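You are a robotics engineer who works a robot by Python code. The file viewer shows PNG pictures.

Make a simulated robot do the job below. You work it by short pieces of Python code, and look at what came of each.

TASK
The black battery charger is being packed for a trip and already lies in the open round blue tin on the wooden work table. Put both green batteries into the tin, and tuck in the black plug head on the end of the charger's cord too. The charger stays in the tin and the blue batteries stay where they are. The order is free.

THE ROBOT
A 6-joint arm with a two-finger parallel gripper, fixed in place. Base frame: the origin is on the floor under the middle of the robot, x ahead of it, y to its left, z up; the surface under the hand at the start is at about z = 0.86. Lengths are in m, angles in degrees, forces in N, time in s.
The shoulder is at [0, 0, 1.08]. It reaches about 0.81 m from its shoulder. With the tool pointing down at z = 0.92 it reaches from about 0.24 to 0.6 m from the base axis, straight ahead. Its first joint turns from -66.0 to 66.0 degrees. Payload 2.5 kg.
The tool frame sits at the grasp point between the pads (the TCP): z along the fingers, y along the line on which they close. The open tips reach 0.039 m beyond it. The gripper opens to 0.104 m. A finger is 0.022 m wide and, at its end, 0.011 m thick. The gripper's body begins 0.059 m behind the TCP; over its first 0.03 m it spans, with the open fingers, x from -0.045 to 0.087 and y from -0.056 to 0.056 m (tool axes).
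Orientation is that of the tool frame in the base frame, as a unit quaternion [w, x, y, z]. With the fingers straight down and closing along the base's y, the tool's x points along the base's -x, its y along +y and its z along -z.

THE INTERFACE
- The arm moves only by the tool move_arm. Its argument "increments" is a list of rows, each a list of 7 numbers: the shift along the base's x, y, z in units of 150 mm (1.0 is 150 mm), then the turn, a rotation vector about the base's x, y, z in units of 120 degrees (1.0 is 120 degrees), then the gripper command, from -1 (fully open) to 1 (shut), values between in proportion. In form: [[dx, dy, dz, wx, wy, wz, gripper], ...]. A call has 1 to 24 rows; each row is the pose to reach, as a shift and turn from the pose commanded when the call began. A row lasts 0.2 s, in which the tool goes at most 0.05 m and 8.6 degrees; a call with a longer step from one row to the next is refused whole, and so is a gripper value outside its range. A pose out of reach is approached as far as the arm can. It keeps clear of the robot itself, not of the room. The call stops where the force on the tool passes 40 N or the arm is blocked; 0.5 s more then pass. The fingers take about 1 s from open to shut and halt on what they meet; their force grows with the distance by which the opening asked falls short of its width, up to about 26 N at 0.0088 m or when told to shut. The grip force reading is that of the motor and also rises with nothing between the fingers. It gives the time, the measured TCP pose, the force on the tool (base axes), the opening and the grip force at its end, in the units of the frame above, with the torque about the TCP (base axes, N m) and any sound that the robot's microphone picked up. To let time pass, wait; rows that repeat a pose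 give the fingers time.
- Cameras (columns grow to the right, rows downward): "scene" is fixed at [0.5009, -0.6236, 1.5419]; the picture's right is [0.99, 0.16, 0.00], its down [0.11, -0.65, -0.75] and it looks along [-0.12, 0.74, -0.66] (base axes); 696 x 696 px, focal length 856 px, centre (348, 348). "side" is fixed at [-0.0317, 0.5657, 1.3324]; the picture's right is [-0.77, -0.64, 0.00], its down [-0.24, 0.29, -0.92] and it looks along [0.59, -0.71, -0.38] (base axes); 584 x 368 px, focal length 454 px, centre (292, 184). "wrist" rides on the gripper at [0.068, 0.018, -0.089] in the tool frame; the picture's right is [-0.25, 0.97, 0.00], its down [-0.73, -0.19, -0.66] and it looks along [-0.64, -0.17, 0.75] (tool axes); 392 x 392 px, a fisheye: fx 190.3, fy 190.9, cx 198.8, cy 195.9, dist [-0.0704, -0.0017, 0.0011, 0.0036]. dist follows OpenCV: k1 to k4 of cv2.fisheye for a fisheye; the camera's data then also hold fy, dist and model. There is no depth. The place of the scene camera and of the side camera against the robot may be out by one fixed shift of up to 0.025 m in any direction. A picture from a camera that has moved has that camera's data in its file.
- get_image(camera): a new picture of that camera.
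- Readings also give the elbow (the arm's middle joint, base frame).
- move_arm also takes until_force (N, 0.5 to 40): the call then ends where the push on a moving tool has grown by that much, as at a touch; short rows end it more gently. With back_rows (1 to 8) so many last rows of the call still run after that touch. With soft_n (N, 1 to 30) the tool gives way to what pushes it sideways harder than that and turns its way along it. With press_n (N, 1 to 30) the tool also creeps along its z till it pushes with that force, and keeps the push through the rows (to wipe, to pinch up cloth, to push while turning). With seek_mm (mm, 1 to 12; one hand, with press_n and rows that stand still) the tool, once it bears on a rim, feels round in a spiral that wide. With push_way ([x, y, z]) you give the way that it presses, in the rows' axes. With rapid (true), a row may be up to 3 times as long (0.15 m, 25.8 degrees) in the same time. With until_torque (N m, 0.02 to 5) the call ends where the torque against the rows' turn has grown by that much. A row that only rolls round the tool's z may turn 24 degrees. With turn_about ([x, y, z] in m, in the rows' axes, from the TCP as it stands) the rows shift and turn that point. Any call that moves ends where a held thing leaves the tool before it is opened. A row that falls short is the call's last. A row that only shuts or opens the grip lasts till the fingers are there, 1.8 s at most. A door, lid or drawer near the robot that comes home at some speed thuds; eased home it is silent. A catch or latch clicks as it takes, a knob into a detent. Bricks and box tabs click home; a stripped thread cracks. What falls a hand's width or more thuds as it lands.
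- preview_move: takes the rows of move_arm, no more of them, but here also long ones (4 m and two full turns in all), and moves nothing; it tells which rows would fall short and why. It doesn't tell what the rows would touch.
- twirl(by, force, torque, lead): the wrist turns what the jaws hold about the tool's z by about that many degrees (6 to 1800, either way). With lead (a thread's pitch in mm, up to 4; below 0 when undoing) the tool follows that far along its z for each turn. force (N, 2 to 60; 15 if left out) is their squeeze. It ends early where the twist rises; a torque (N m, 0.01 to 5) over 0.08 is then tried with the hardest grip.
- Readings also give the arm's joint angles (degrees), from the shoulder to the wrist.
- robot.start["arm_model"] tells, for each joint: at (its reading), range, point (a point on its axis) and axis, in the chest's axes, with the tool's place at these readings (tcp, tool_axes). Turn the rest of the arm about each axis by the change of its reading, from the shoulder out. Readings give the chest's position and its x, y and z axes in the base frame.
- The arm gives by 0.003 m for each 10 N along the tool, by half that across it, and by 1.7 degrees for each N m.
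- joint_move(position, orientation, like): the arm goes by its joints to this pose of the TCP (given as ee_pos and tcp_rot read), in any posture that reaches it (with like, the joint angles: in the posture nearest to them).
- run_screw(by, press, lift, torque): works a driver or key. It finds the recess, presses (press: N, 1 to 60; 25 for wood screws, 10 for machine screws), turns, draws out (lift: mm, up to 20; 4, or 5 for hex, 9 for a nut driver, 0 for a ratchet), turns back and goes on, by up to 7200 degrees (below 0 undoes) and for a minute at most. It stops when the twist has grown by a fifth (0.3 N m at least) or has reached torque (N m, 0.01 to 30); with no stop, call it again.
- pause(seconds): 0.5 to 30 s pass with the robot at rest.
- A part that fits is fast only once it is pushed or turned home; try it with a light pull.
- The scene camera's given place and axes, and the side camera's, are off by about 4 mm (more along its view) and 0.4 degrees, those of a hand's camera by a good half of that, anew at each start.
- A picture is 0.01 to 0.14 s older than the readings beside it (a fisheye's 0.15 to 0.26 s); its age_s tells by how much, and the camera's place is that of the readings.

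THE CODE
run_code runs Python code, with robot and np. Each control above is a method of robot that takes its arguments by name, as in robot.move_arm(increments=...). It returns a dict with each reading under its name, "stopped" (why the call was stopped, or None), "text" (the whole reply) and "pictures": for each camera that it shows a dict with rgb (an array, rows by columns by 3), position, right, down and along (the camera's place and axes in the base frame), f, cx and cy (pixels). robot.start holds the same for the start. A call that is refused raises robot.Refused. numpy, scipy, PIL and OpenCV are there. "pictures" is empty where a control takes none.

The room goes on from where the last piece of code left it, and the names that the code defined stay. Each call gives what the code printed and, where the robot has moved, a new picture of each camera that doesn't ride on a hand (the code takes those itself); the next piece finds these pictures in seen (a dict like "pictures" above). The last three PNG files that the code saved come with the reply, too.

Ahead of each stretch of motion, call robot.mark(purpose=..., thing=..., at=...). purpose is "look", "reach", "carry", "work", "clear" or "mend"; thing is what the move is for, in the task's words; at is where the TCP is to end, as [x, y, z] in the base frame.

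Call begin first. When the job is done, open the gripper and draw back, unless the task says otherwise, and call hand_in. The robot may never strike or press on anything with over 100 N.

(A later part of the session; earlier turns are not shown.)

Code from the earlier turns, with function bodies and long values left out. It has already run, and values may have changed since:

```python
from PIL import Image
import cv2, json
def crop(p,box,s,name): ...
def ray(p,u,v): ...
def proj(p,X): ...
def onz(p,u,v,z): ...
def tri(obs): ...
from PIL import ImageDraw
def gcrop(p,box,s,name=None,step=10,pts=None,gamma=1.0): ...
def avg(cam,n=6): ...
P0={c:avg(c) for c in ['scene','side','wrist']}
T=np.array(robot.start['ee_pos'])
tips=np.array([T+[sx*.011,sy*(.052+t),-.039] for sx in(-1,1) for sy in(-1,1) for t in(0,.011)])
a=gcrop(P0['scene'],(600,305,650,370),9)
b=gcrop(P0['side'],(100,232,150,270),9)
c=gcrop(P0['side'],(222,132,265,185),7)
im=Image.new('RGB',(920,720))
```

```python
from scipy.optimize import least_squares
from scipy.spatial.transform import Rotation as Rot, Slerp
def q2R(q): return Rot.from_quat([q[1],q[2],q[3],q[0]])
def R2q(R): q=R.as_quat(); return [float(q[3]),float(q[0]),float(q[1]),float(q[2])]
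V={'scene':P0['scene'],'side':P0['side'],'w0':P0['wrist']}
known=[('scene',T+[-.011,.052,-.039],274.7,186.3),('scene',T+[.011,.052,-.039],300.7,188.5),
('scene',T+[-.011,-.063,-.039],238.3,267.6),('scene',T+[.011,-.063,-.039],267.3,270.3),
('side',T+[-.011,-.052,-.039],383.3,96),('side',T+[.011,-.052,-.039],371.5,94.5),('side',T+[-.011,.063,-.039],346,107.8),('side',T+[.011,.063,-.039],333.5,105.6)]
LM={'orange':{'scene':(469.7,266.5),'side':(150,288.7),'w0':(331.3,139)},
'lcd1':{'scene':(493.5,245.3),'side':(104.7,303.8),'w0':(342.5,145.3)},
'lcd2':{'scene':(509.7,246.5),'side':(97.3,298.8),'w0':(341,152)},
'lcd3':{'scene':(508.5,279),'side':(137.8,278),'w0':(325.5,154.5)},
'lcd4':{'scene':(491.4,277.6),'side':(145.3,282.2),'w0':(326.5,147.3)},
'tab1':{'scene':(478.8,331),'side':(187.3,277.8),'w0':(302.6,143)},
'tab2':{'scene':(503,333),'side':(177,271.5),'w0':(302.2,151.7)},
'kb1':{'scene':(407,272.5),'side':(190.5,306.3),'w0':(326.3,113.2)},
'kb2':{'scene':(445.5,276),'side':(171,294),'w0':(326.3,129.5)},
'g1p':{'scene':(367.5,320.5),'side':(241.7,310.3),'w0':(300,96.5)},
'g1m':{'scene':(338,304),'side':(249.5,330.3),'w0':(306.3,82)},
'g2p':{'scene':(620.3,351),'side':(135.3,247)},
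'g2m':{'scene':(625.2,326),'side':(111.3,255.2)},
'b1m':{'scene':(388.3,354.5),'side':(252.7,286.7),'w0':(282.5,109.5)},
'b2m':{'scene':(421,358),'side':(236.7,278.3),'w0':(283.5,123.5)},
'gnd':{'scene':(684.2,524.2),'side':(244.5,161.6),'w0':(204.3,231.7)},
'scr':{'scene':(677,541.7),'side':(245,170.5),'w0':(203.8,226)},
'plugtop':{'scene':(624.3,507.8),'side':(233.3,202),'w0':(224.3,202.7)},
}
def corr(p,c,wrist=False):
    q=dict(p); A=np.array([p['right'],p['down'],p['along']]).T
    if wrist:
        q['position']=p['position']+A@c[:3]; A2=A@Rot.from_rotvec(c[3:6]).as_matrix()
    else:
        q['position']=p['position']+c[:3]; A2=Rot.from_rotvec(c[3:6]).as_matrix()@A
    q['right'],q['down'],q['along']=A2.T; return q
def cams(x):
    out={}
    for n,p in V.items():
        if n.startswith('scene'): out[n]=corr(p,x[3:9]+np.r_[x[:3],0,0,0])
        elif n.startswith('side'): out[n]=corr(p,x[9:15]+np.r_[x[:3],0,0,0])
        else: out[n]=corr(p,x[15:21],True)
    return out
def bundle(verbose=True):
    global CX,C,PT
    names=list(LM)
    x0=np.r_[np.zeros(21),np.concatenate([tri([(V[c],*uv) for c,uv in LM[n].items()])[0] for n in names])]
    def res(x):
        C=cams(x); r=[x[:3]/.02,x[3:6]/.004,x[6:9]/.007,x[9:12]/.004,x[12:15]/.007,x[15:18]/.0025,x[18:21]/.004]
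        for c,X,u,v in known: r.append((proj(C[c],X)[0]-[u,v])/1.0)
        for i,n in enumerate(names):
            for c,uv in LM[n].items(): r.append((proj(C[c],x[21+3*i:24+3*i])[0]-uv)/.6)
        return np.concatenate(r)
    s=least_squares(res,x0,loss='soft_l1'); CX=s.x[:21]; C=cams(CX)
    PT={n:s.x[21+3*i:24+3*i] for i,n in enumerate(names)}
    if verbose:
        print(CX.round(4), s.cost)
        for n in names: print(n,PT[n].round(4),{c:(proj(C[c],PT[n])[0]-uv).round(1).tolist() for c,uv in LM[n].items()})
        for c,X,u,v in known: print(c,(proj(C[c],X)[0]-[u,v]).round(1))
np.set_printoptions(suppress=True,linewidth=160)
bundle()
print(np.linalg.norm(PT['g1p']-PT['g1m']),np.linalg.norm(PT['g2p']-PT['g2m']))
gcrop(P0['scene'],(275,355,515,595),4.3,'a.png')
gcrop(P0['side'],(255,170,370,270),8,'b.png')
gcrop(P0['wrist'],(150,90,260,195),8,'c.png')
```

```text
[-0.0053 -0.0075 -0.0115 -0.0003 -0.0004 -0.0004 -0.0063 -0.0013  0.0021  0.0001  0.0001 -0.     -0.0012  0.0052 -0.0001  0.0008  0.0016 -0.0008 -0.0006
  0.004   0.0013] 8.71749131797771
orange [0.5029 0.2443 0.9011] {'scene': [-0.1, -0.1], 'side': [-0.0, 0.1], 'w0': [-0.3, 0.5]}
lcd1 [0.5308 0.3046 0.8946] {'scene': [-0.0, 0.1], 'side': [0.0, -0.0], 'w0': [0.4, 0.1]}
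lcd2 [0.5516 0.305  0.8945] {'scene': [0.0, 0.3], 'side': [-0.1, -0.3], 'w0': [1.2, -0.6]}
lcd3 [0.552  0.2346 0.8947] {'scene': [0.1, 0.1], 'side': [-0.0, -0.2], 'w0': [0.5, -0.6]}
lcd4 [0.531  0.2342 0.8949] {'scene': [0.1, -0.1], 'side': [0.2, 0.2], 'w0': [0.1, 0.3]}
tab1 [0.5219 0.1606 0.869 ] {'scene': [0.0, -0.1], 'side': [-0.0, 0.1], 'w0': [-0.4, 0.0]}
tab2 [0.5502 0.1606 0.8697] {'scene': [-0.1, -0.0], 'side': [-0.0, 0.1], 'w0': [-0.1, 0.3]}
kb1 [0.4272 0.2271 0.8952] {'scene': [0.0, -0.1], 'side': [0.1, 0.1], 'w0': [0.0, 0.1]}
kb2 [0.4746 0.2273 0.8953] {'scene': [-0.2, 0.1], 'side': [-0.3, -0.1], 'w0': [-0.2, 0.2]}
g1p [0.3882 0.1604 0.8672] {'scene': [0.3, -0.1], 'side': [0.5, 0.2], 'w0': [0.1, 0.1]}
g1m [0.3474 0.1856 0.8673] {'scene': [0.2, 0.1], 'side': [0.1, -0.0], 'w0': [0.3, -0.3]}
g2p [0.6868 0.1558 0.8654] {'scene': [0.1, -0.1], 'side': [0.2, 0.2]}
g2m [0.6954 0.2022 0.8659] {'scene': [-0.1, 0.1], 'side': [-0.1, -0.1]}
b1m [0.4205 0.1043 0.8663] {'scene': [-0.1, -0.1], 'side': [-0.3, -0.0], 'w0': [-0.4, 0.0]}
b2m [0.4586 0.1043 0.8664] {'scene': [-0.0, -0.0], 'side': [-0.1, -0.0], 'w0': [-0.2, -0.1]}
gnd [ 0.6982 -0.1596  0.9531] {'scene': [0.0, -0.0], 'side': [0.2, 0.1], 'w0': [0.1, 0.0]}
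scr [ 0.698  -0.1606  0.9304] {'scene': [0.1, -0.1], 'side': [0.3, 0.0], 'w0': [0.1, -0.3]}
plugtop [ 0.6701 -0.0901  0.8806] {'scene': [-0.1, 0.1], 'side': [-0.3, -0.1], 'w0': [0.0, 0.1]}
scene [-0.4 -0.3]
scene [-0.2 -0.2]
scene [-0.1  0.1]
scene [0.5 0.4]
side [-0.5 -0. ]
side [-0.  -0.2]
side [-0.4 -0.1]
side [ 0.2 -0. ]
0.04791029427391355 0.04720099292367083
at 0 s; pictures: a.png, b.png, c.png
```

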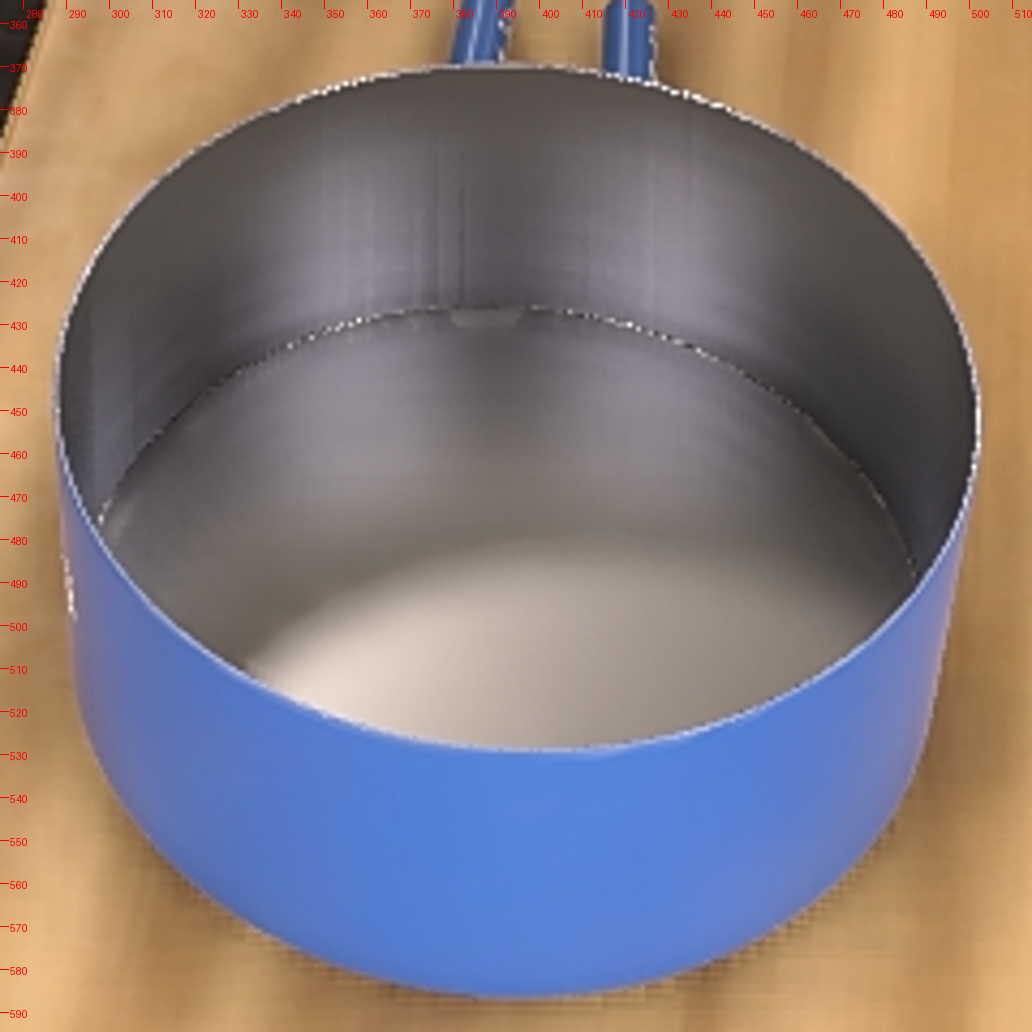

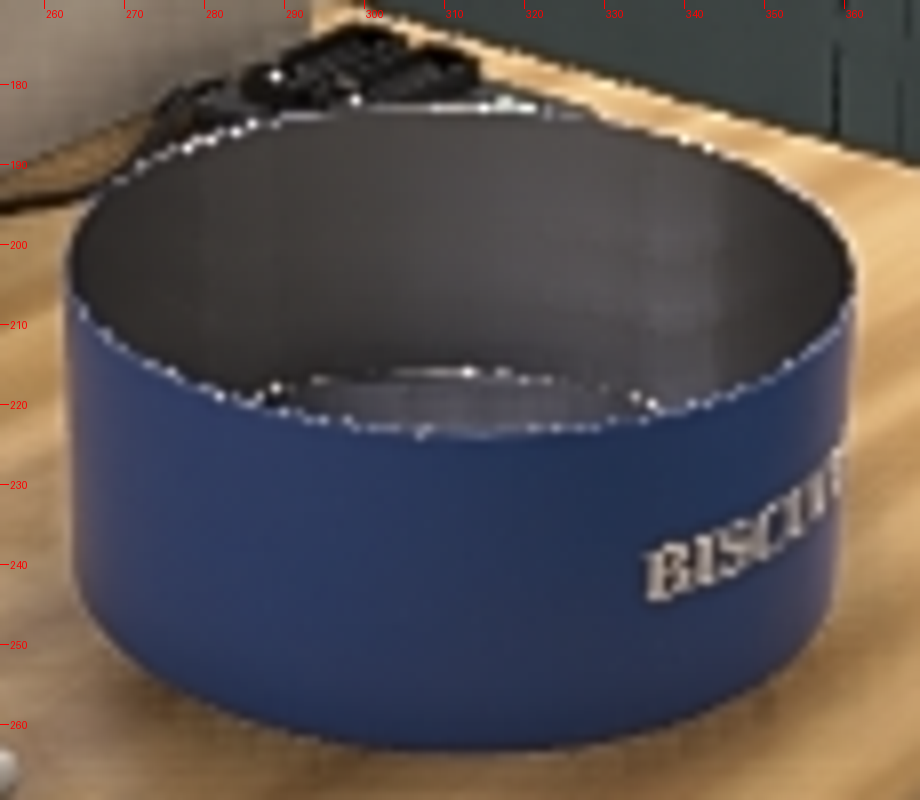

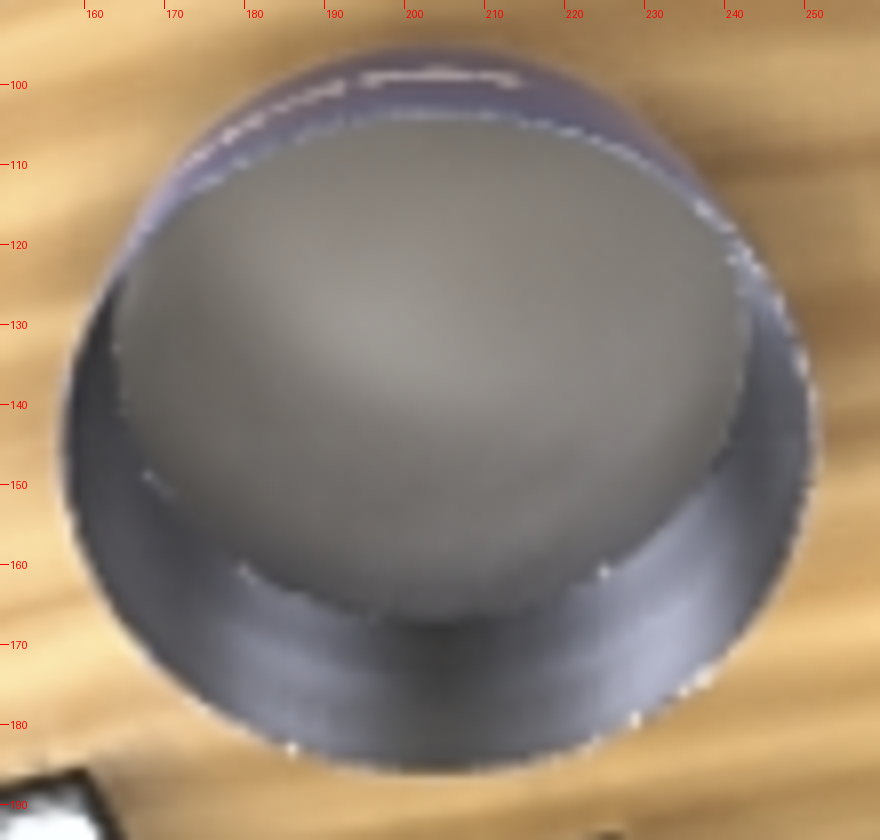

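```python
rim={'scene':[(287.5,446),(502,452),(395,369.7),(400,529),(350,520.5),(296,416),(440,379),(488,490)],
'side':[(262.8,203),(361.3,204),(314,223.8),(310,182.8),(343,188),(278,188),(282,219),(343,220)],
'w0':[(157,144),(251.5,143),(204,186),(202,103.7),(186,183),(229,179.5),(237,115.5)]}
bot={'scene':[(395,586.3),(330,568),(460,568)],'side':[(312,263.3),(280,257.5)],'w0':[(203,95.3)]}
def r(x):
    o=[]
    for c,l in rim.items():
        for uv in l: o.append(np.linalg.norm(onz(C[c],*uv,x[3])[:2]-x[:2])-x[2])
    for c,l in bot.items():
        for uv in l: o.append(np.linalg.norm(onz(C[c],*uv,x[4])[:2]-x[:2])-x[2])
    return o
s=least_squares(r,[.46,-.1,.09,.94,.86]); print('tin',s.x.round(4),np.round(s.fun,4)); TIN=s.x
ZT=.859
for uv in [(631,305),(639.5,369),(654,480),(681,696)]: print('wall',onz(C['scene'],*uv,ZT).round(4))
for uv in [(100,259),(150,238),(250,193)]: print('wall',onz(C['side'],*uv,ZT).round(4))
for uv in [(150,220.5),(244,204)]: print('wall',onz(C['w0'],*uv,ZT).round(4))
def onx(p,u,v,x):
    o,d=ray(p,u,v);return o+d*(x-o[0])/d[0]
for uv in [(222,139),(294,118),(80,181)]: print('walltop',onx(C['side'],*uv,.708).round(4))
print(onx(C['w0'],142,259,.708),onx(C['w0'],244,247,.708))
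for uv in [(233,145),(254,139),(254.5,170),(234.5,177.5)]: print('outlet',onx(C['side'],*uv,.698).round(4))
print('plug top',[onz(C['scene'],*uv,.8806).round(4) for uv in [(608,496),(632.5,495),(642,520),(617,521)]])
print('plug bot',[onz(C['scene'],*uv,.859).round(4) for uv in [(602.5,511),(611,536),(636,535.5)]])
print(tri([(C['scene'],513,661.5),(C['w0'],158.5,188)]),tri([(C['scene'],649,682),(C['w0'],169.5,213.3)]))
for z in(.88,.885,.89):
    print(z,[onz(C['scene'],*uv,z).round(4) for uv in [(512,661),(649,681.5),(511,695)]],[onz(C['w0'],*uv,z).round(4) for uv in [(158.5,188),(169.5,213.3),(150,216),(136.5,193.5)]])
print([onz(C['w0'],*uv,ZT).round(4) for uv in [(160,185.5),(172,210.5),(139,190.5),(131,210),(84,121)]])
```

```text
tin [ 0.451  -0.1003  0.0971  0.9435  0.8605] [ 0.0016  0.0003  0.0011 -0.0003  0.0003  0.0014  0.0002 -0.0009  0.0008 -0.0007 -0.0011 -0.001  -0.0009 -0.0008  0.0001 -0.0008 -0.0001  0.0012 -0.0004
 -0.0013 -0.0004 -0.0003 -0.0009  0.0008  0.0016  0.0014 -0.0019  0.0008  0.0003]
wall [0.7078 0.2542 0.859 ]
wall [0.708  0.1349 0.859 ]
wall [ 0.7081 -0.0313  0.859 ]
wall [ 0.7072 -0.2593  0.859 ]
wall [0.7101 0.2177 0.859 ]
wall [0.7067 0.1102 0.859 ]
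wall [ 0.7107 -0.1865  0.859 ]
wall [ 0.7094 -0.3557  0.859 ]
wall [ 0.7128 -0.0299  0.859 ]
walltop [ 0.708  -0.1011  1.0211]
walltop [ 0.708  -0.3571  1.0197]
walltop [0.708  0.2285 1.0219]
[ 0.708      -0.3557168   1.01746736] [ 0.708      -0.05618918  1.0210874 ]
outlet [ 0.698  -0.1244  1.0034]
outlet [ 0.698  -0.1934  1.0017]
outlet [ 0.698  -0.1921  0.9226]
outlet [ 0.698  -0.1243  0.9234]
plug top [array([ 0.6558, -0.0781,  0.8806]), array([ 0.679 , -0.073 ,  0.8806]), array([ 0.6854, -0.1018,  0.8806]), array([ 0.6623, -0.1068,  0.8806])]
plug bot [array([ 0.6548, -0.0794,  0.859 ]), array([ 0.6611, -0.1082,  0.859 ]), array([ 0.6845, -0.1037,  0.859 ])]
(array([ 0.57046357, -0.26079475,  0.87554696]), [0.0001, 0.0001]) (array([ 0.67528008, -0.2641648 ,  0.87865699]), [0.0022, 0.0022])
0.88 [array([ 0.569 , -0.2631,  0.88  ]), array([ 0.6769, -0.2628,  0.88  ]), array([ 0.5689, -0.292 ,  0.88  ])] [array([ 0.5675, -0.2587,  0.88  ]), array([ 0.6713, -0.2641,  0.88  ]), array([ 0.6679, -0.332 ,  0.88  ]), array([ 0.5687, -0.332 ,  0.88  ])]
0.885 [array([ 0.5685, -0.2659,  0.885 ]), array([ 0.6755, -0.2656,  0.885 ]), array([ 0.5683, -0.2946,  0.885 ])] [array([ 0.5639, -0.2564,  0.885 ]), array([ 0.6665, -0.2617,  0.885 ]), array([ 0.6632, -0.3288,  0.885 ]), array([ 0.5652, -0.3288,  0.885 ])]
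0.89 [array([ 0.5679, -0.2688,  0.89  ]), array([ 0.6741, -0.2685,  0.89  ]), array([ 0.5678, -0.2973,  0.89  ])] [array([ 0.5604, -0.254 ,  0.89  ]), array([ 0.6617, -0.2593,  0.89  ]), array([ 0.6584, -0.3256,  0.89  ]), array([ 0.5616, -0.3256,  0.89  ])]
[array([ 0.5748, -0.2605,  0.859 ]), array([ 0.6811, -0.2613,  0.859 ]), array([ 0.5749, -0.332 ,  0.859 ]), array([ 0.645 , -0.4002,  0.859 ]), array([ 0.3065, -0.3921,  0.859 ])]
at 0 s; pictures: none, as the robot has not moved
```

```python
R0=q2R(robot.start['tcp_rot'])
bx=np.array([[x,y,z] for x in(-.045,.087) for y in(-.056,.056) for z in(-.059,-.089)]+[[.068,.018,-.089]])
gcrop(P0['scene'],(120,0,360,280),4,'a.png',pts=proj(C['scene'],T+R0.apply(bx)),gamma=.7,step=20)
gcrop(P0['side'],(315,0,435,115),8,'b.png',pts=proj(C['side'],T+R0.apply(bx)),gamma=.7)
```

```text
at 0 s; pictures: a.png, b.png
```

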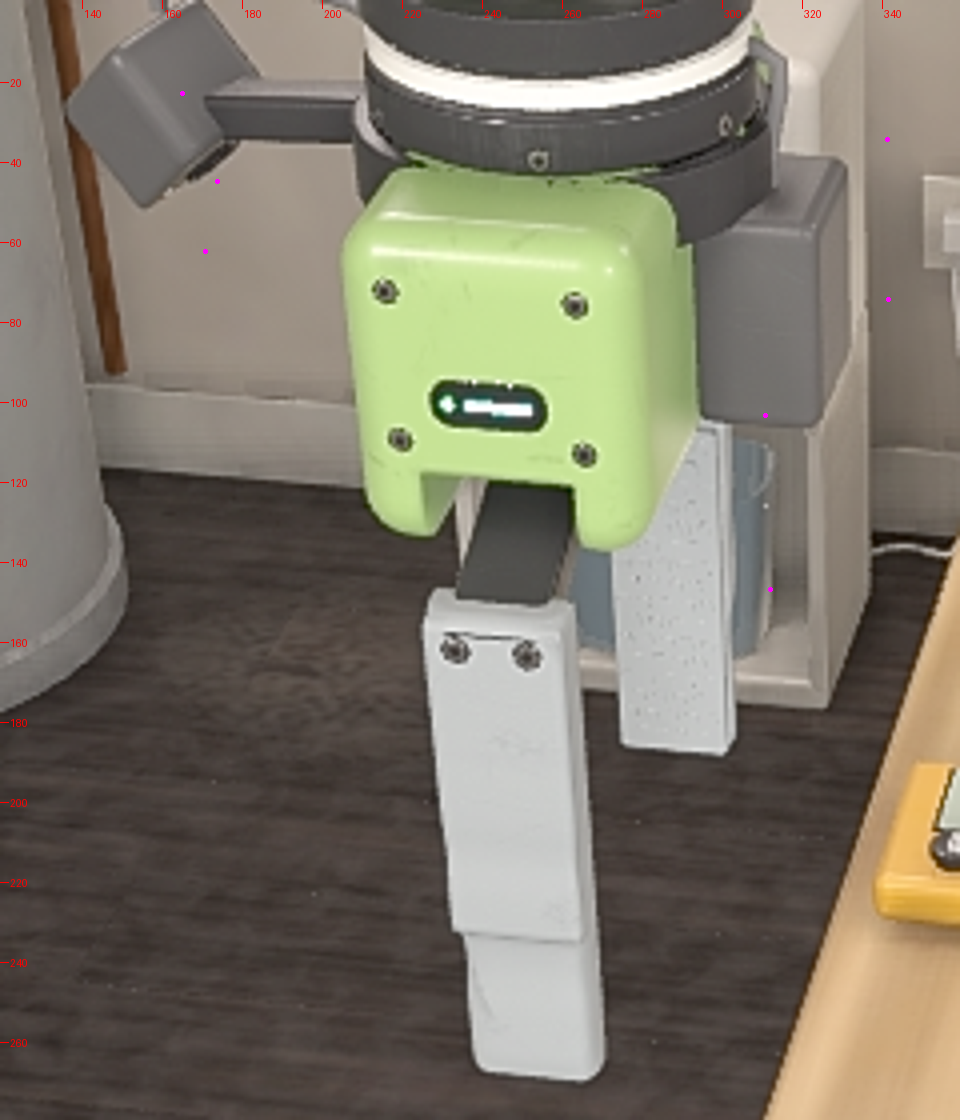

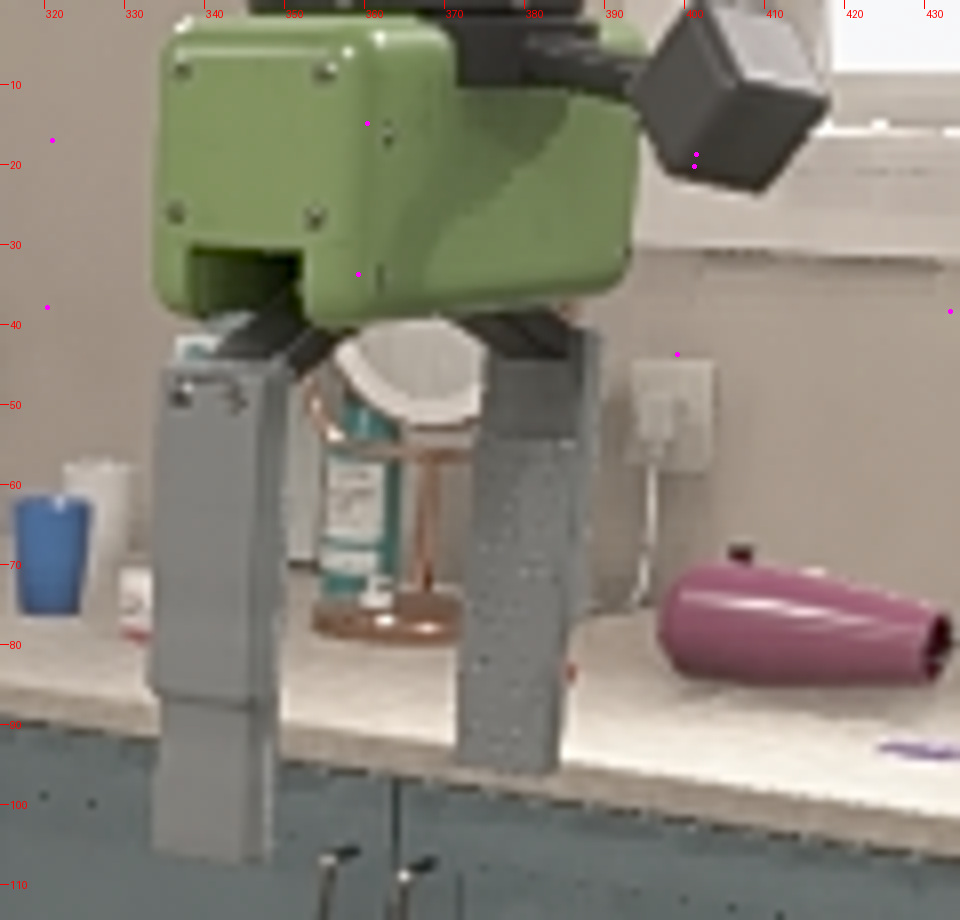

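```python
RD=q2R([0,0,1,0])
def ori(yaw=0,tilt=0,roll=0):
    return Rot.from_euler('z',yaw,degrees=True)*Rot.from_euler('y',-tilt,degrees=True)*RD*Rot.from_euler('z',roll,degrees=True)
def tcp_of(tip,R): return np.array(tip,float)-R.apply([0,0,.039])
def gw(w): return float(np.clip(1-2*w/.104,-1,1))
CMD={'p':np.array(robot.start['ee_pos'],float),'R':RD,'g':-1.}
def row(p,R,g): return [*((np.array(p)-CMD['p'])/.15),*(np.degrees((R*CMD['R'].inv()).as_rotvec())/120),g]
def pv(poses):
    try: return robot.preview_move(increments=[[float(v) for v in row(p,R,CMD['g'])] for p,R in poses])['text']
    except robot.Refused as e: return 'REF '+str(e)
AM=robot.start['arm_model']; JI=[0,1,3,4,5,6]; CH=np.array(robot.start['chest position'])
def fk(q):
    R=Rot.identity(); t=np.zeros(3); pts=[]
    for j,qq in zip(JI,q):
        a=np.array(AM['axis'][j]);a=a/np.linalg.norm(a);p=np.array(AM['point'][j])
        pts.append(R.apply(p)+t+CH)
        Rj=Rot.from_rotvec(a*np.radians(qq-AM['at'][j])); t=t+R.apply(p-Rj.apply(p)); R=R*Rj
    return R.apply(AM['tcp'])+t+CH, R*Rot.from_matrix(np.array(AM['tool_axes']).T), pts
LO=np.array([AM['range'][j][0] for j in JI]);HI=np.array([AM['range'][j][1] for j in JI]);Q0=np.array([AM['at'][j] for j in JI])
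def ik(p,R,q0=None):
    q0=Q0 if q0 is None else q0
    def r(q):
        a,b,_=fk(q); return np.r_[(a-p)*1000,np.degrees((b*R.inv()).as_rotvec())*3]
    s=least_squares(r,np.clip(q0,LO+.01,HI-.01),bounds=(LO,HI)); return s.x,np.linalg.norm(s.fun)
for name,tip,yaw,tl in [('chg',(.628,-.297,.868),0,(26,28,30,33)),('g2',(.691,.179,.867),0,(30,33,36,40)),('g2',(.691,.179,.867),-10,(33,36,40)),('tin',(.46,-.1,.87),0,(30,)),('plug',(.67,-.09,.867),0,(22,28))]:
    for t in tl:
        R=ori(yaw,t);p=tcp_of(tip,R);q,e=ik(p,R)
        print(name,yaw,t,q.round(0),round(e,1),pv([(p+[0,0,.06],R),(p,R)]))
```

```text
chg 0 26 [ 30.  78.  24.  -2.  65. -54.] 0.0 every row is in reach
chg 0 28 [ 30.  75.  33.   3.  58. -55.] 0.0 every row is in reach
chg 0 30 [ 31.  72.  38.   7.  52. -56.] 0.0 every row is in reach
chg 0 33 [ 31.  70.  45.  15.  45. -60.] 0.0 every row is in reach
g2 0 30 [-18.  77.  29. -26.  53.  10.] 0.0 every row is in reach
g2 0 33 [-18.  73.  39. -27.  43.  17.] 0.0 every row is in reach
g2 0 36 [-18.  71.  46. -30.  35.  24.] 0.0 every row is in reach
g2 0 40 [-19.  68.  53. -39.  26.  37.] 0.0 every row is in reach
g2 -10 33 [-20.  77.  30. -36.  53.  28.] 0.0 every row is in reach
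g2 -10 36 [-20.  74.  39. -40.  45.  36.] 0.0 every row is in reach
g2 -10 40 [-21.  71.  47. -48.  37.  49.] 0.0 every row is in reach
tin 0 30 [ 17.  38. 120. -47. -12.  39.] 0.0 every row is in reach
plug 0 22 [  9.  71.  39. -11.  57. -26.] 0.0 every row is in reach
plug 0 28 [  9.  65.  54.  -2.  39. -25.] 0.0 every row is in reach
at 0 s; pictures: scene, side
```

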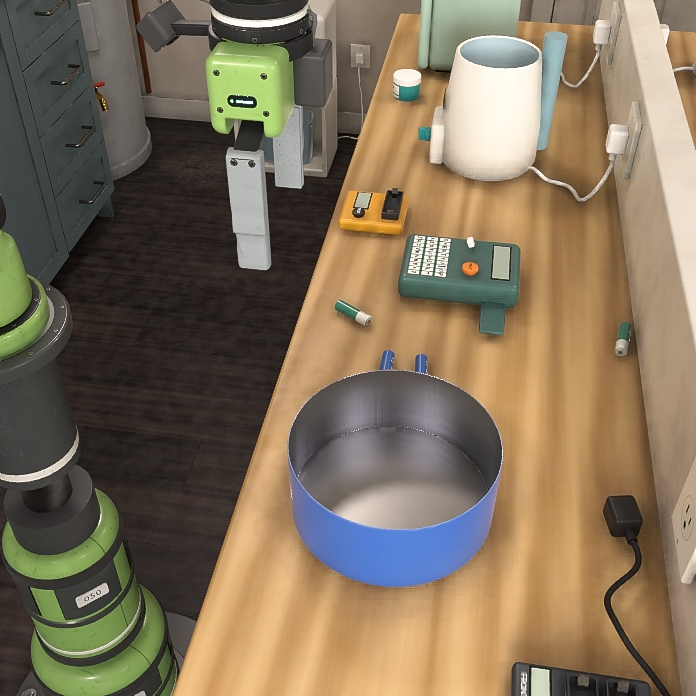

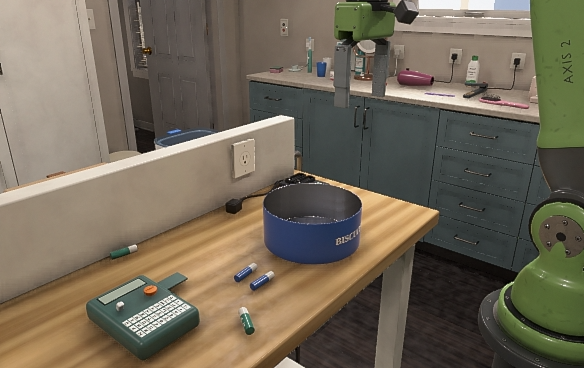

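```python
def chain(poses,q0=None,n=6,show=True):
    q=Q0 if q0 is None else q0; out=[]
    for (p0,Ra),(p1,Rb) in zip(poses[:-1],poses[1:]):
        sl=Slerp([0,1],Rot.concatenate([Ra,Rb]))
        for s in np.linspace(0,1,n+1)[1:]:
            q,e=ik(p0+(p1-p0)*s,sl(s),q); out.append(np.r_[q,e])
    out=np.array(out)
    if show: print(out.round(0))
    return out
for yaw in(0,20,-35):
    R=ori(0,27);p=tcp_of((.628,-.297,.868),R);R2=ori(yaw,27);p2=tcp_of((.458,-.1,.87),R2)
    print(yaw);o=chain([(T,RD),(p+[-.03,0,.08],R),(p,R),(p+[-.02,0,.11],R),(p2+[0,0,.11],R2),(p2,R2)],n=5,show=False);print(o[[4,9,14,19,20,21,22,23,24]].round(0))
```

```text
0
[[  31.   61.   45.    1.   61.  -56.    0.]
 [  30.   76.   29.    0.   61.  -54.    0.]
 [  31.   63.   34.   -4.   71.  -56.    0.]
 [  16.   22.  113.   16.   23.  -41.    0.]
 [  16.   25.  115.   23.   18.  -46.    0.]
 [  16.   28.  116.   33.   14.  -54.    0.]
 [  16.   31.  117.   48.   11.  -68.    0.]
 [  16.   34.  118.   72.    9.  -90.    0.]
 [  16.   38.  118.  100.    9. -119.    0.]]
20
[[  31.   61.   45.    1.   61.  -56.    0.]
 [  30.   76.   29.    0.   61.  -54.    0.]
 [  31.   63.   34.   -4.   71.  -56.    0.]
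 [  21.   25.  109.   27.   35.  -80.    0.]
 [  21.   27.  110.   33.   32.  -84.    0.]
 [  21.   30.  112.   39.   28.  -89.    0.]
 [  21.   33.  112.   47.   25.  -96.    0.]
 [  21.   36.  113.   55.   23. -104.    0.]
 [  21.   39.  113.   65.   21. -113.    0.]]
-35
[[ 31.  61.  45.   1.  61. -56.   0.]
 [ 30.  76.  29.   0.  61. -54.   0.]
 [ 31.  63.  34.  -4.  71. -56.   0.]
 [  6.  23. 111. -40.  29.  49.   0.]
 [  6.  26. 113. -44.  25.  56.   0.]
 [  6.  29. 114. -51.  21.  65.   0.]
 [  6.  32. 115. -60.  18.  76.   0.]
 [  6.  35. 116. -72.  16.  90.   0.]
 [  6.  38. 116. -86.  15. 105.   0.]]
at 0 s; pictures: none, as the robot has not moved
```

```python
def tip_of(p,R): return np.array(p)+R.apply([0,0,.039])
def plan(wps,v=.04,w=7.0,blend=.04,nmin=3):
    # wps: (tip, R, width or None); corners rounded, eased start and end
    tips=[tip_of(CMD['p'],CMD['R'])]+[np.array(a[0],float) for a in wps]; Rs=[CMD['R']]+[a[1] for a in wps]
    gs=[CMD['g']]
    for a in wps: gs.append(gs[-1] if a[2] is None else gw(a[2]))
    L=[max(np.linalg.norm(tips[i+1]-tips[i]),np.degrees((Rs[i+1]*Rs[i].inv()).magnitude())/w*v,1e-4) for i in range(len(wps))]
    S=np.r_[0,np.cumsum(L)]; sl=Slerp(S,Rot.concatenate(Rs)); tips=np.array(tips)
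    lin=lambda s: np.array([np.interp(s,S,tips[:,k]) for k in range(3)])
    def at(s):
        s=min(max(s,0),S[-1])
        for i in range(1,len(S)-1):
            b=min(blend,L[i-1]/2,L[i]/2)
            if abs(s-S[i])<b:
                t=(s-S[i]+b)/(2*b); W=[(1-t)**2,2*t*(1-t),t*t]
                return W[0]*lin(S[i]-b)+W[1]*tips[i]+W[2]*lin(S[i]+b), sl([S[i]-b,S[i],S[i]+b]).mean(weights=W), np.interp(s,S,gs)
        return lin(s),sl(s),np.interp(s,S,gs)
    n=nmin
    while True:
        k=np.arange(n); sp=np.minimum(1,np.minimum((k+1)/2.6,(n-k)/3.4))
        if sp.sum()*v>=S[-1]: break
        n+=1
    return [at(s) for s in np.cumsum(sp)/sp.sum()*S[-1]]
def show(r):
    R=q2R(r['tcp_rot']); print(r['text']); print('tip',tip_of(r['ee_pos'],R).round(4),'rot err',np.degrees((R*CMD['R'].inv()).as_rotvec()).round(2))
def run(path,**kw):
    global LAST
    rows=[[float(v) for v in row(tcp_of(t,R),R,g)] for t,R,g in path]
    assert len(rows)<=24,len(rows)
    r=robot.move_arm(increments=rows,**kw); LAST=r
    t,R,g=path[-1]
    if r['stopped']: CMD.update(p=np.array(r['ee_pos'],float),R=q2R(r['tcp_rot']),g=g)
    else: CMD.update(p=tcp_of(t,R),R=R,g=g)
    show(r); return r
def grip(w):
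    return run([(tip_of(CMD['p'],CMD['R']),CMD['R'],gw(w))])
def wc(n=5): 
    raw=avg('wrist',n); return raw,corr(raw,CX[15:21],True)
def fixed(n=4):
    return corr(avg('scene',n),CX[3:9]+np.r_[CX[:3],0,0,0]),corr(avg('side',n),CX[9:15]+np.r_[CX[:3],0,0,0])
def mark(purpose,thing,tip,R): robot.mark(purpose=purpose,thing=thing,at=[round(float(v),4) for v in tcp_of(tip,R)])
Rc=ori(0,27)
mark('reach','black battery charger',(.628,-.297,.868),Rc)
path=plan([((.56,-.28,1.0),ori(0,24),.098),((.605,-.297,.935),Rc,.096)],v=.042)
print(len(path)); r=run(path)
V['w1'],W=wc()
gcrop(W,(0,0,392,392),2.8,'a.png',step=20,gamma=.8)
```

```text
12
clock: 2.9
ee_pos: [0.5872, -0.2971, 0.9677]
tcp_rot: [0.232, -0.001, 0.973, 0.0]
force: [0.4, 0.0, -0.3]
moment: [-0.01, -0.01, -0.05]
opening: 0.0968
gripper_force: 0.0
joint angles: [31.0, 64.0, 0.0, 41.6, 0.7, 61.1, -55.5]
elbow: [0.2625, -0.1574, 1.2]
joints allow a turn about the tool's z of: [220.0, -110.0]
chest position: [0.0004, -0.0, 1.0797]
chest axes: [[1.0, 0.0, 0.0], [0.0, 1.0, 0.0], [0.0, 0.0, 1.0]]
tip [ 0.6048 -0.2971  0.9329] rot err [-0.03  0.18  0.11]
at 3 s; pictures: scene, side, a.png
```

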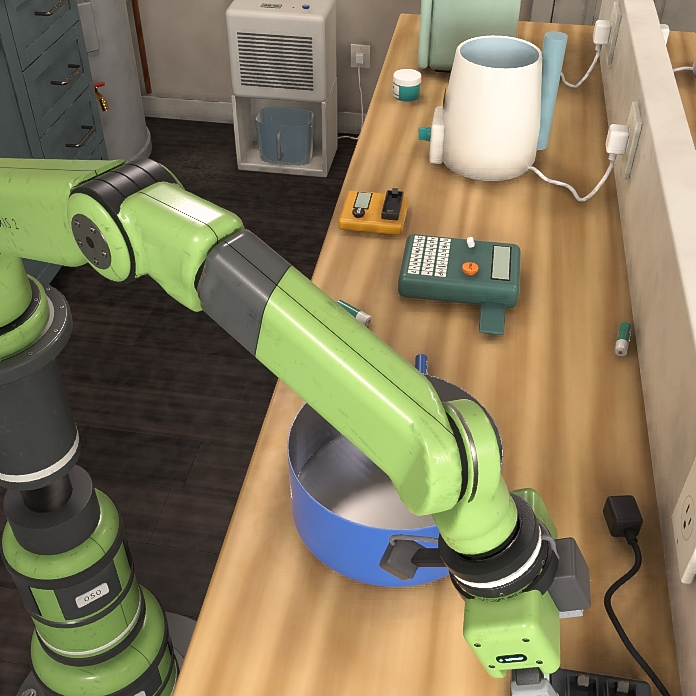

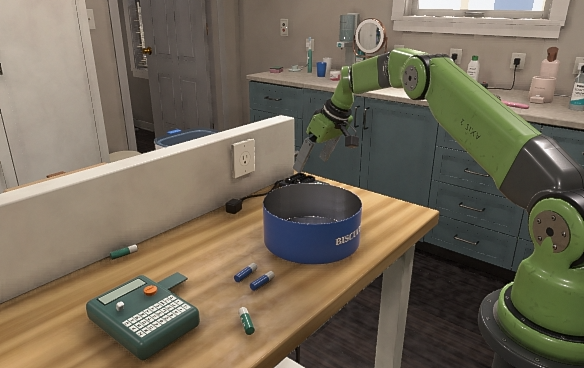

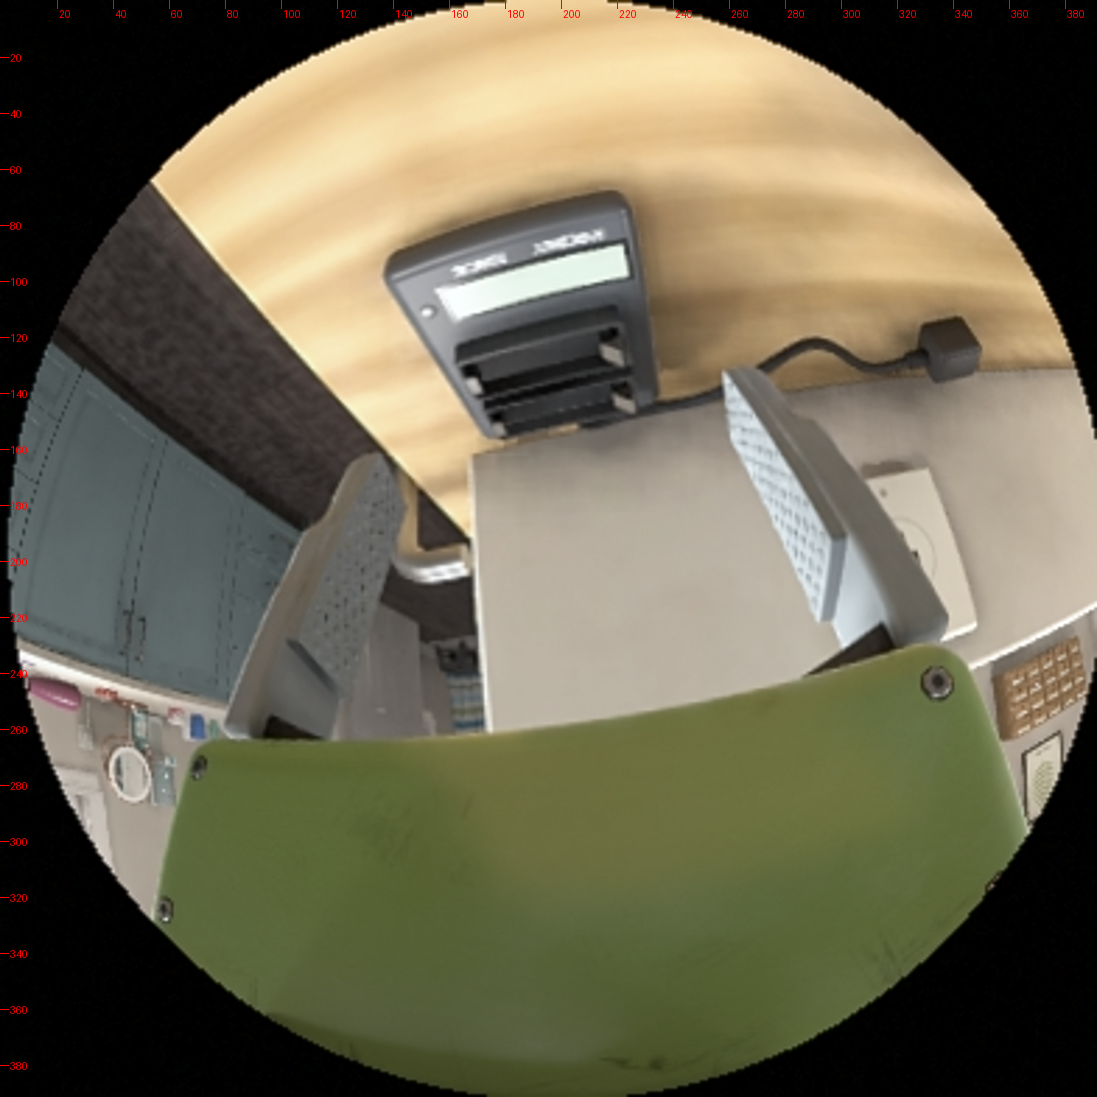

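```python
def ortho(p,z,xr,yr,s=5000,name=None,gamma=.7,pts=None):
    xs=np.arange(xr[0],xr[1],1/s); ys=np.arange(yr[1],yr[0],-1/s)
    X,Y=np.meshgrid(xs,ys); uv=proj(p,np.c_[X.ravel(),Y.ravel(),np.full(X.size,z)]).astype(np.float32)
    a=cv2.remap((255*(p['rgb']/255.)**gamma).astype(np.uint8),uv[:,0].reshape(X.shape),uv[:,1].reshape(X.shape),cv2.INTER_CUBIC)
    im=Image.fromarray(a); d=ImageDraw.Draw(im); st=.01 if s>=4000 else .02
    for x in np.arange(np.ceil(xr[0]/st)*st,xr[1],st): d.line([((x-xr[0])*s,0),((x-xr[0])*s,8)],fill='red'); d.text(((x-xr[0])*s+2,8),'%.2f'%x,fill='red')
    for y in np.arange(np.ceil(yr[0]/st)*st,yr[1],st): d.line([(0,(yr[1]-y)*s),(8,(yr[1]-y)*s)],fill='red'); d.text((10,(yr[1]-y)*s-5),'%.2f'%y,fill='red')
    if pts is not None:
        for q in pts: x=(q[0]-xr[0])*s;y=(yr[1]-q[1])*s; d.ellipse([x-2,y-2,x+2,y+2],fill=(255,0,255))
    if name: im.save(name)
    return im
def tipc(r,out=(0,)):
    R=q2R(r['tcp_rot']); return np.array(r['ee_pos'])+R.apply([[sx*.011,sy*(r['opening']/2+t),.039] for sx in(-1,1) for sy in(-1,1) for t in out])
gcrop(W,(120,55,280,195),7,'a.png',gamma=.7,pts=proj(W,tipc(r)))
gcrop(C['w0'],(120,115,280,195),7,'c.png',gamma=.7,pts=proj(C['w0'],tipc(robot.start)))
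ortho(W,.878,(.54,.72),(-.37,-.22),name='b.png')
print(tri([(W,222.3,86.5),(C['scene'],530.7,666.8)]),tri([(W,223.7,97.5),(C['scene'],549.5,669)]))
```

```text
(array([ 0.58443274, -0.26480257,  0.87942394]), [0.0006, 0.0006]) (array([ 0.59896647, -0.26473786,  0.8789346 ]), [0.0002, 0.0002])
at 3 s; pictures: a.png, c.png, b.png
```

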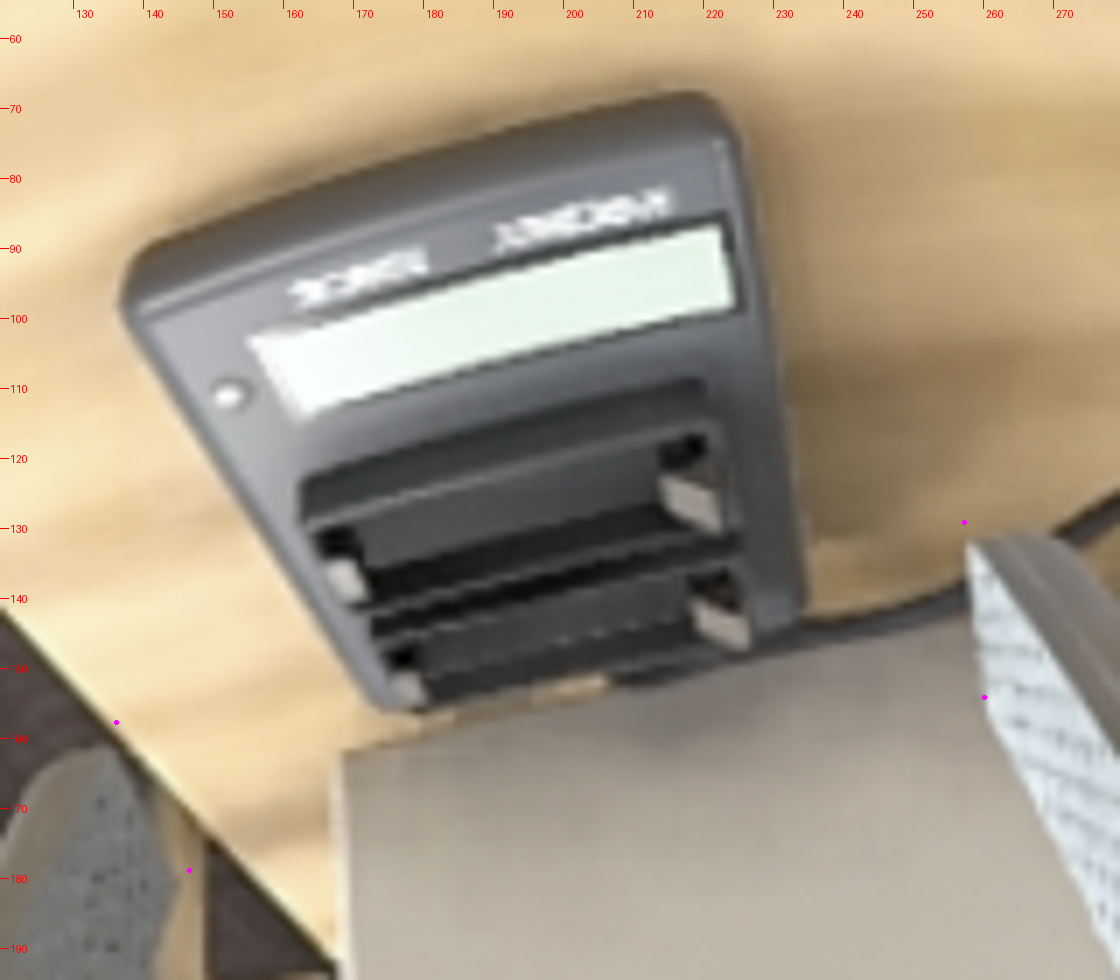

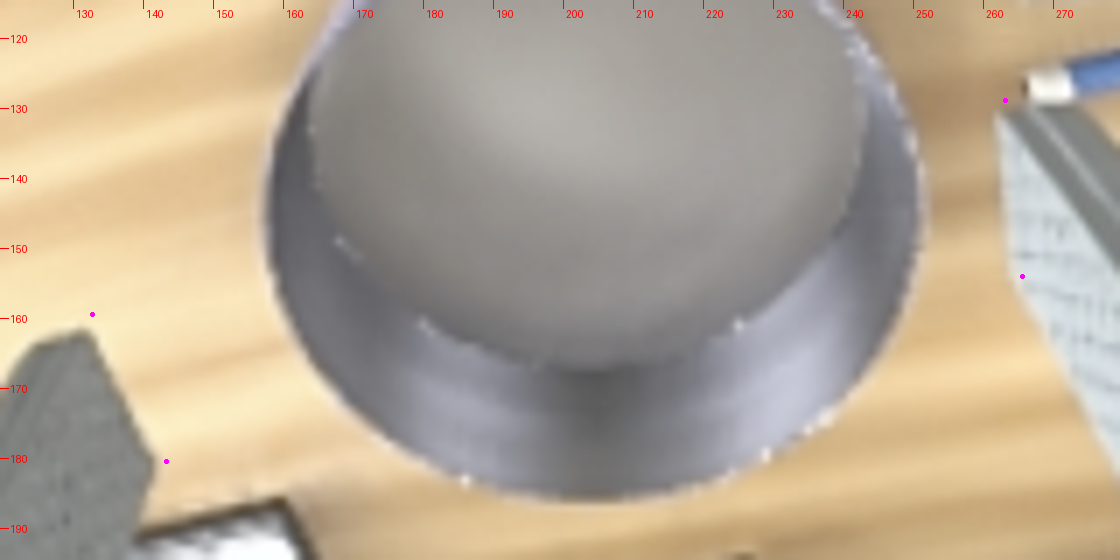

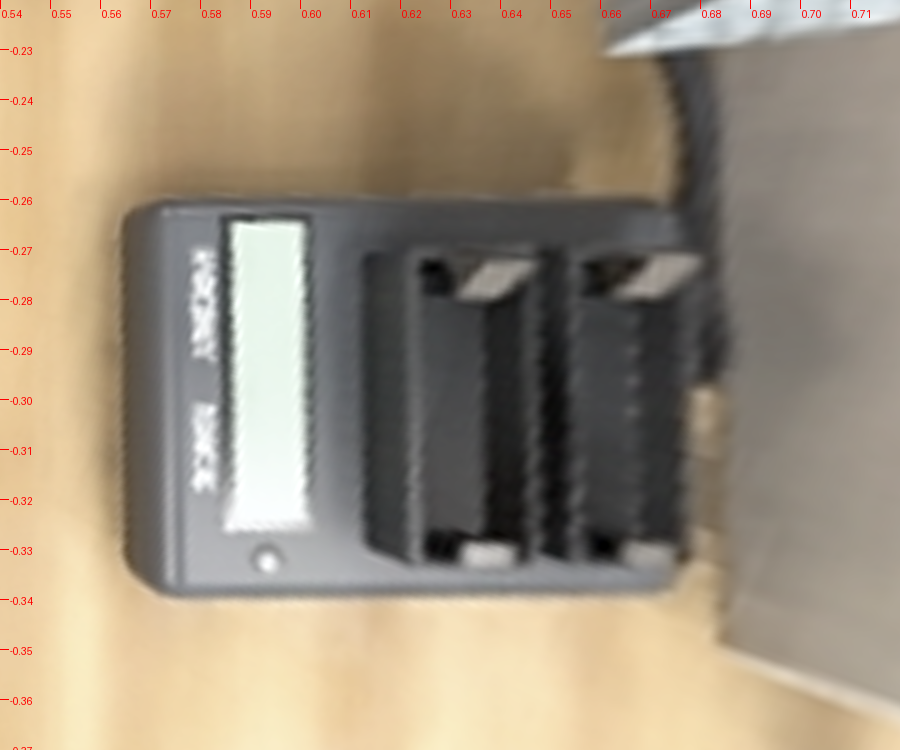

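```python
print(onx(W,169,161.5,.708),onx(W,300,136.5,.708))
mark('reach','black battery charger',(.629,-.2993,.8685),Rc)
r=run(plan([((.620,-.2993,.897),Rc,None),((.629,-.2993,.8690),Rc,None)],v=.018))
if not r['stopped'] and np.linalg.norm(r['force'])<5:
    r=grip(0.0)
V['w2'],W=wc()
gcrop(W,(0,0,392,392),2.8,'a.png',step=20,gamma=.8)
```

```text
[ 0.708      -0.35640012  0.86010845] [ 0.708      -0.1525458   0.85992812]
clock: 4.4
ee_pos: [0.611, -0.2981, 0.9017]
tcp_rot: [0.232, -0.001, 0.973, 0.0]
force: [0.1, -0.2, 0.7]
moment: [0.0, -0.01, -0.02]
opening: 0.0968
gripper_force: 0.0
joint angles: [30.1, 77.2, 0.0, 26.8, -0.6, 62.8, -54.3]
elbow: [0.283, -0.1649, 1.124]
joints allow a turn about the tool's z of: [220.0, -110.0]
chest position: [0.0004, -0.0, 1.0797]
chest axes: [[1.0, 0.0, 0.0], [0.0, 1.0, 0.0], [0.0, 0.0, 1.0]]
tip [ 0.6286 -0.2981  0.8669] rot err [-0.03  0.18  0.11]
clock: 5.5
ee_pos: [0.6108, -0.2985, 0.902]
tcp_rot: [0.235, -0.001, 0.972, 0.001]
force: [-0.1, 0.2, 0.2]
mean force: [0.0, -0.17, 0.14]
moment: [-0.02, 0.03, 0.0]
opening: 0.0852
gripper_force: 26.3
joint angles: [30.2, 76.6, 0.0, 28.0, 0.3, 61.7, -54.6]
elbow: [0.2845, -0.1653, 1.1315]
joints allow a turn about the tool's z of: [220.0, -110.0]
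chest position: [0.0004, -0.0, 1.0797]
chest axes: [[1.0, 0.0, 0.0], [0.0, 1.0, 0.0], [0.0, 0.0, 1.0]]
tip [ 0.6286 -0.2984  0.8673] rot err [ 0.08 -0.18  0.14]
at 6 s; pictures: scene, side, a.png
```

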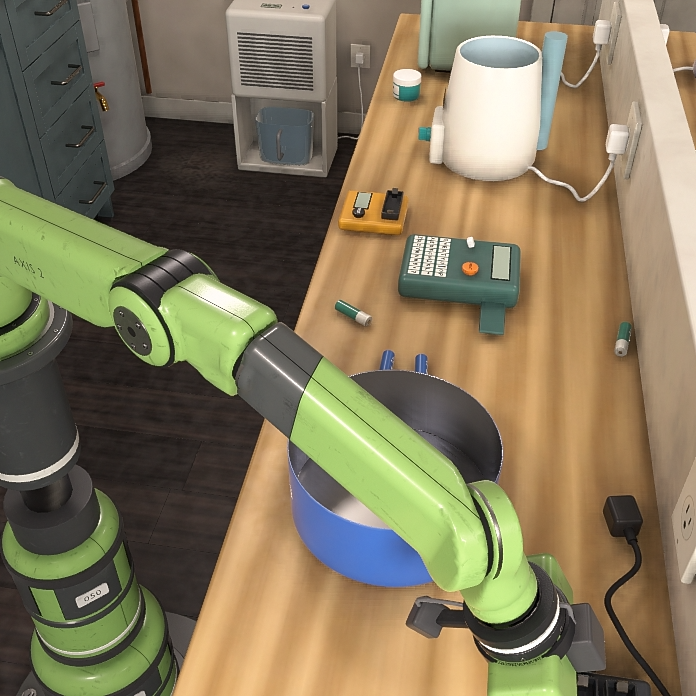

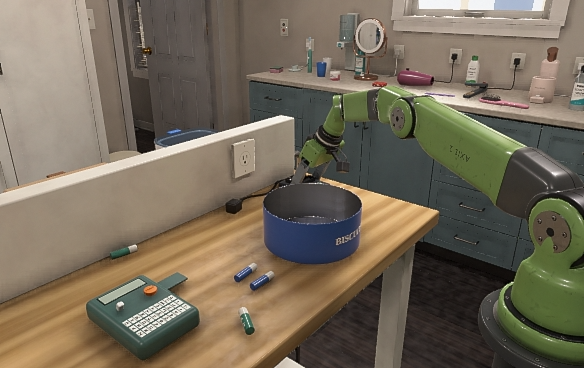

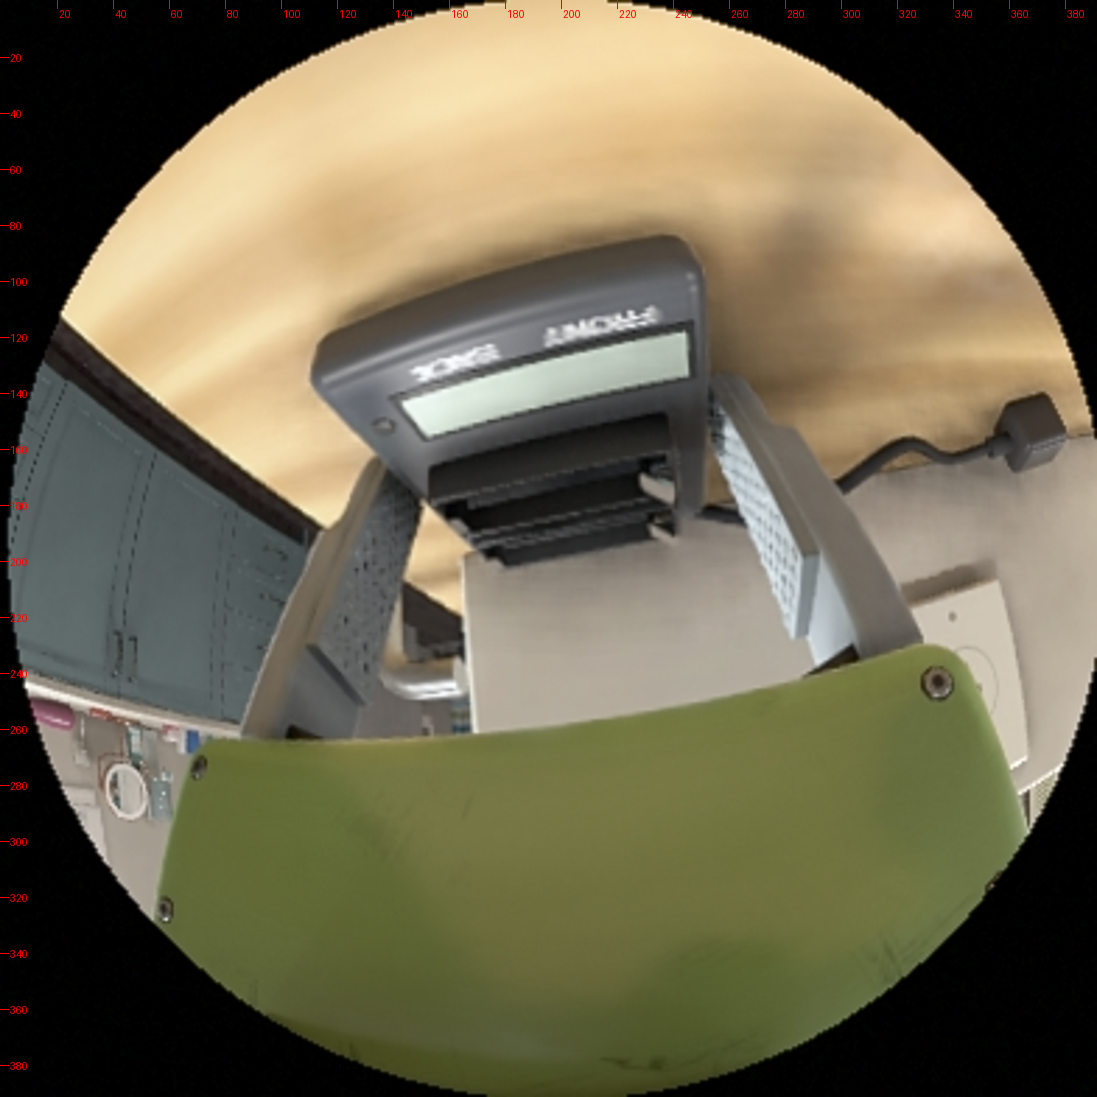

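```python
W1=corr(V['w1'],CX[15:21],True)
rr=robot.get_image(camera='wrist'); print({k:v for k,v in rr.items() if k!='pictures'})
gcrop(W,(100,70,290,220),6,'a.png',gamma=.6,pts=proj(W,tipc(r)))
ortho(W,.878,(.54,.72),(-.37,-.22),name='b.png')
for a,b in [((222.3,86.5),(245,117.3)),((223.7,97.5),(245.5,133.5)),((154.7,103),(142.3,143)),((162,114.3),(152,156))]:
    print(tri([(W1,*a),(W,*b)]))
```

```text
{'stopped': None, 'text': 'taken', 'taken': ''}
(array([ 0.58325563, -0.26489963,  0.8819536 ]), [0.0003, 0.0003])
(array([ 0.59431362, -0.26570221,  0.88449217]), [0.0002, 0.0002])
(array([ 0.58139563, -0.32365433,  0.88381958]), [0.0008, 0.0008])
(array([ 0.59718407, -0.32372453,  0.88306435]), [0.0001, 0.0001])
at 6 s; pictures: a.png, b.png
```

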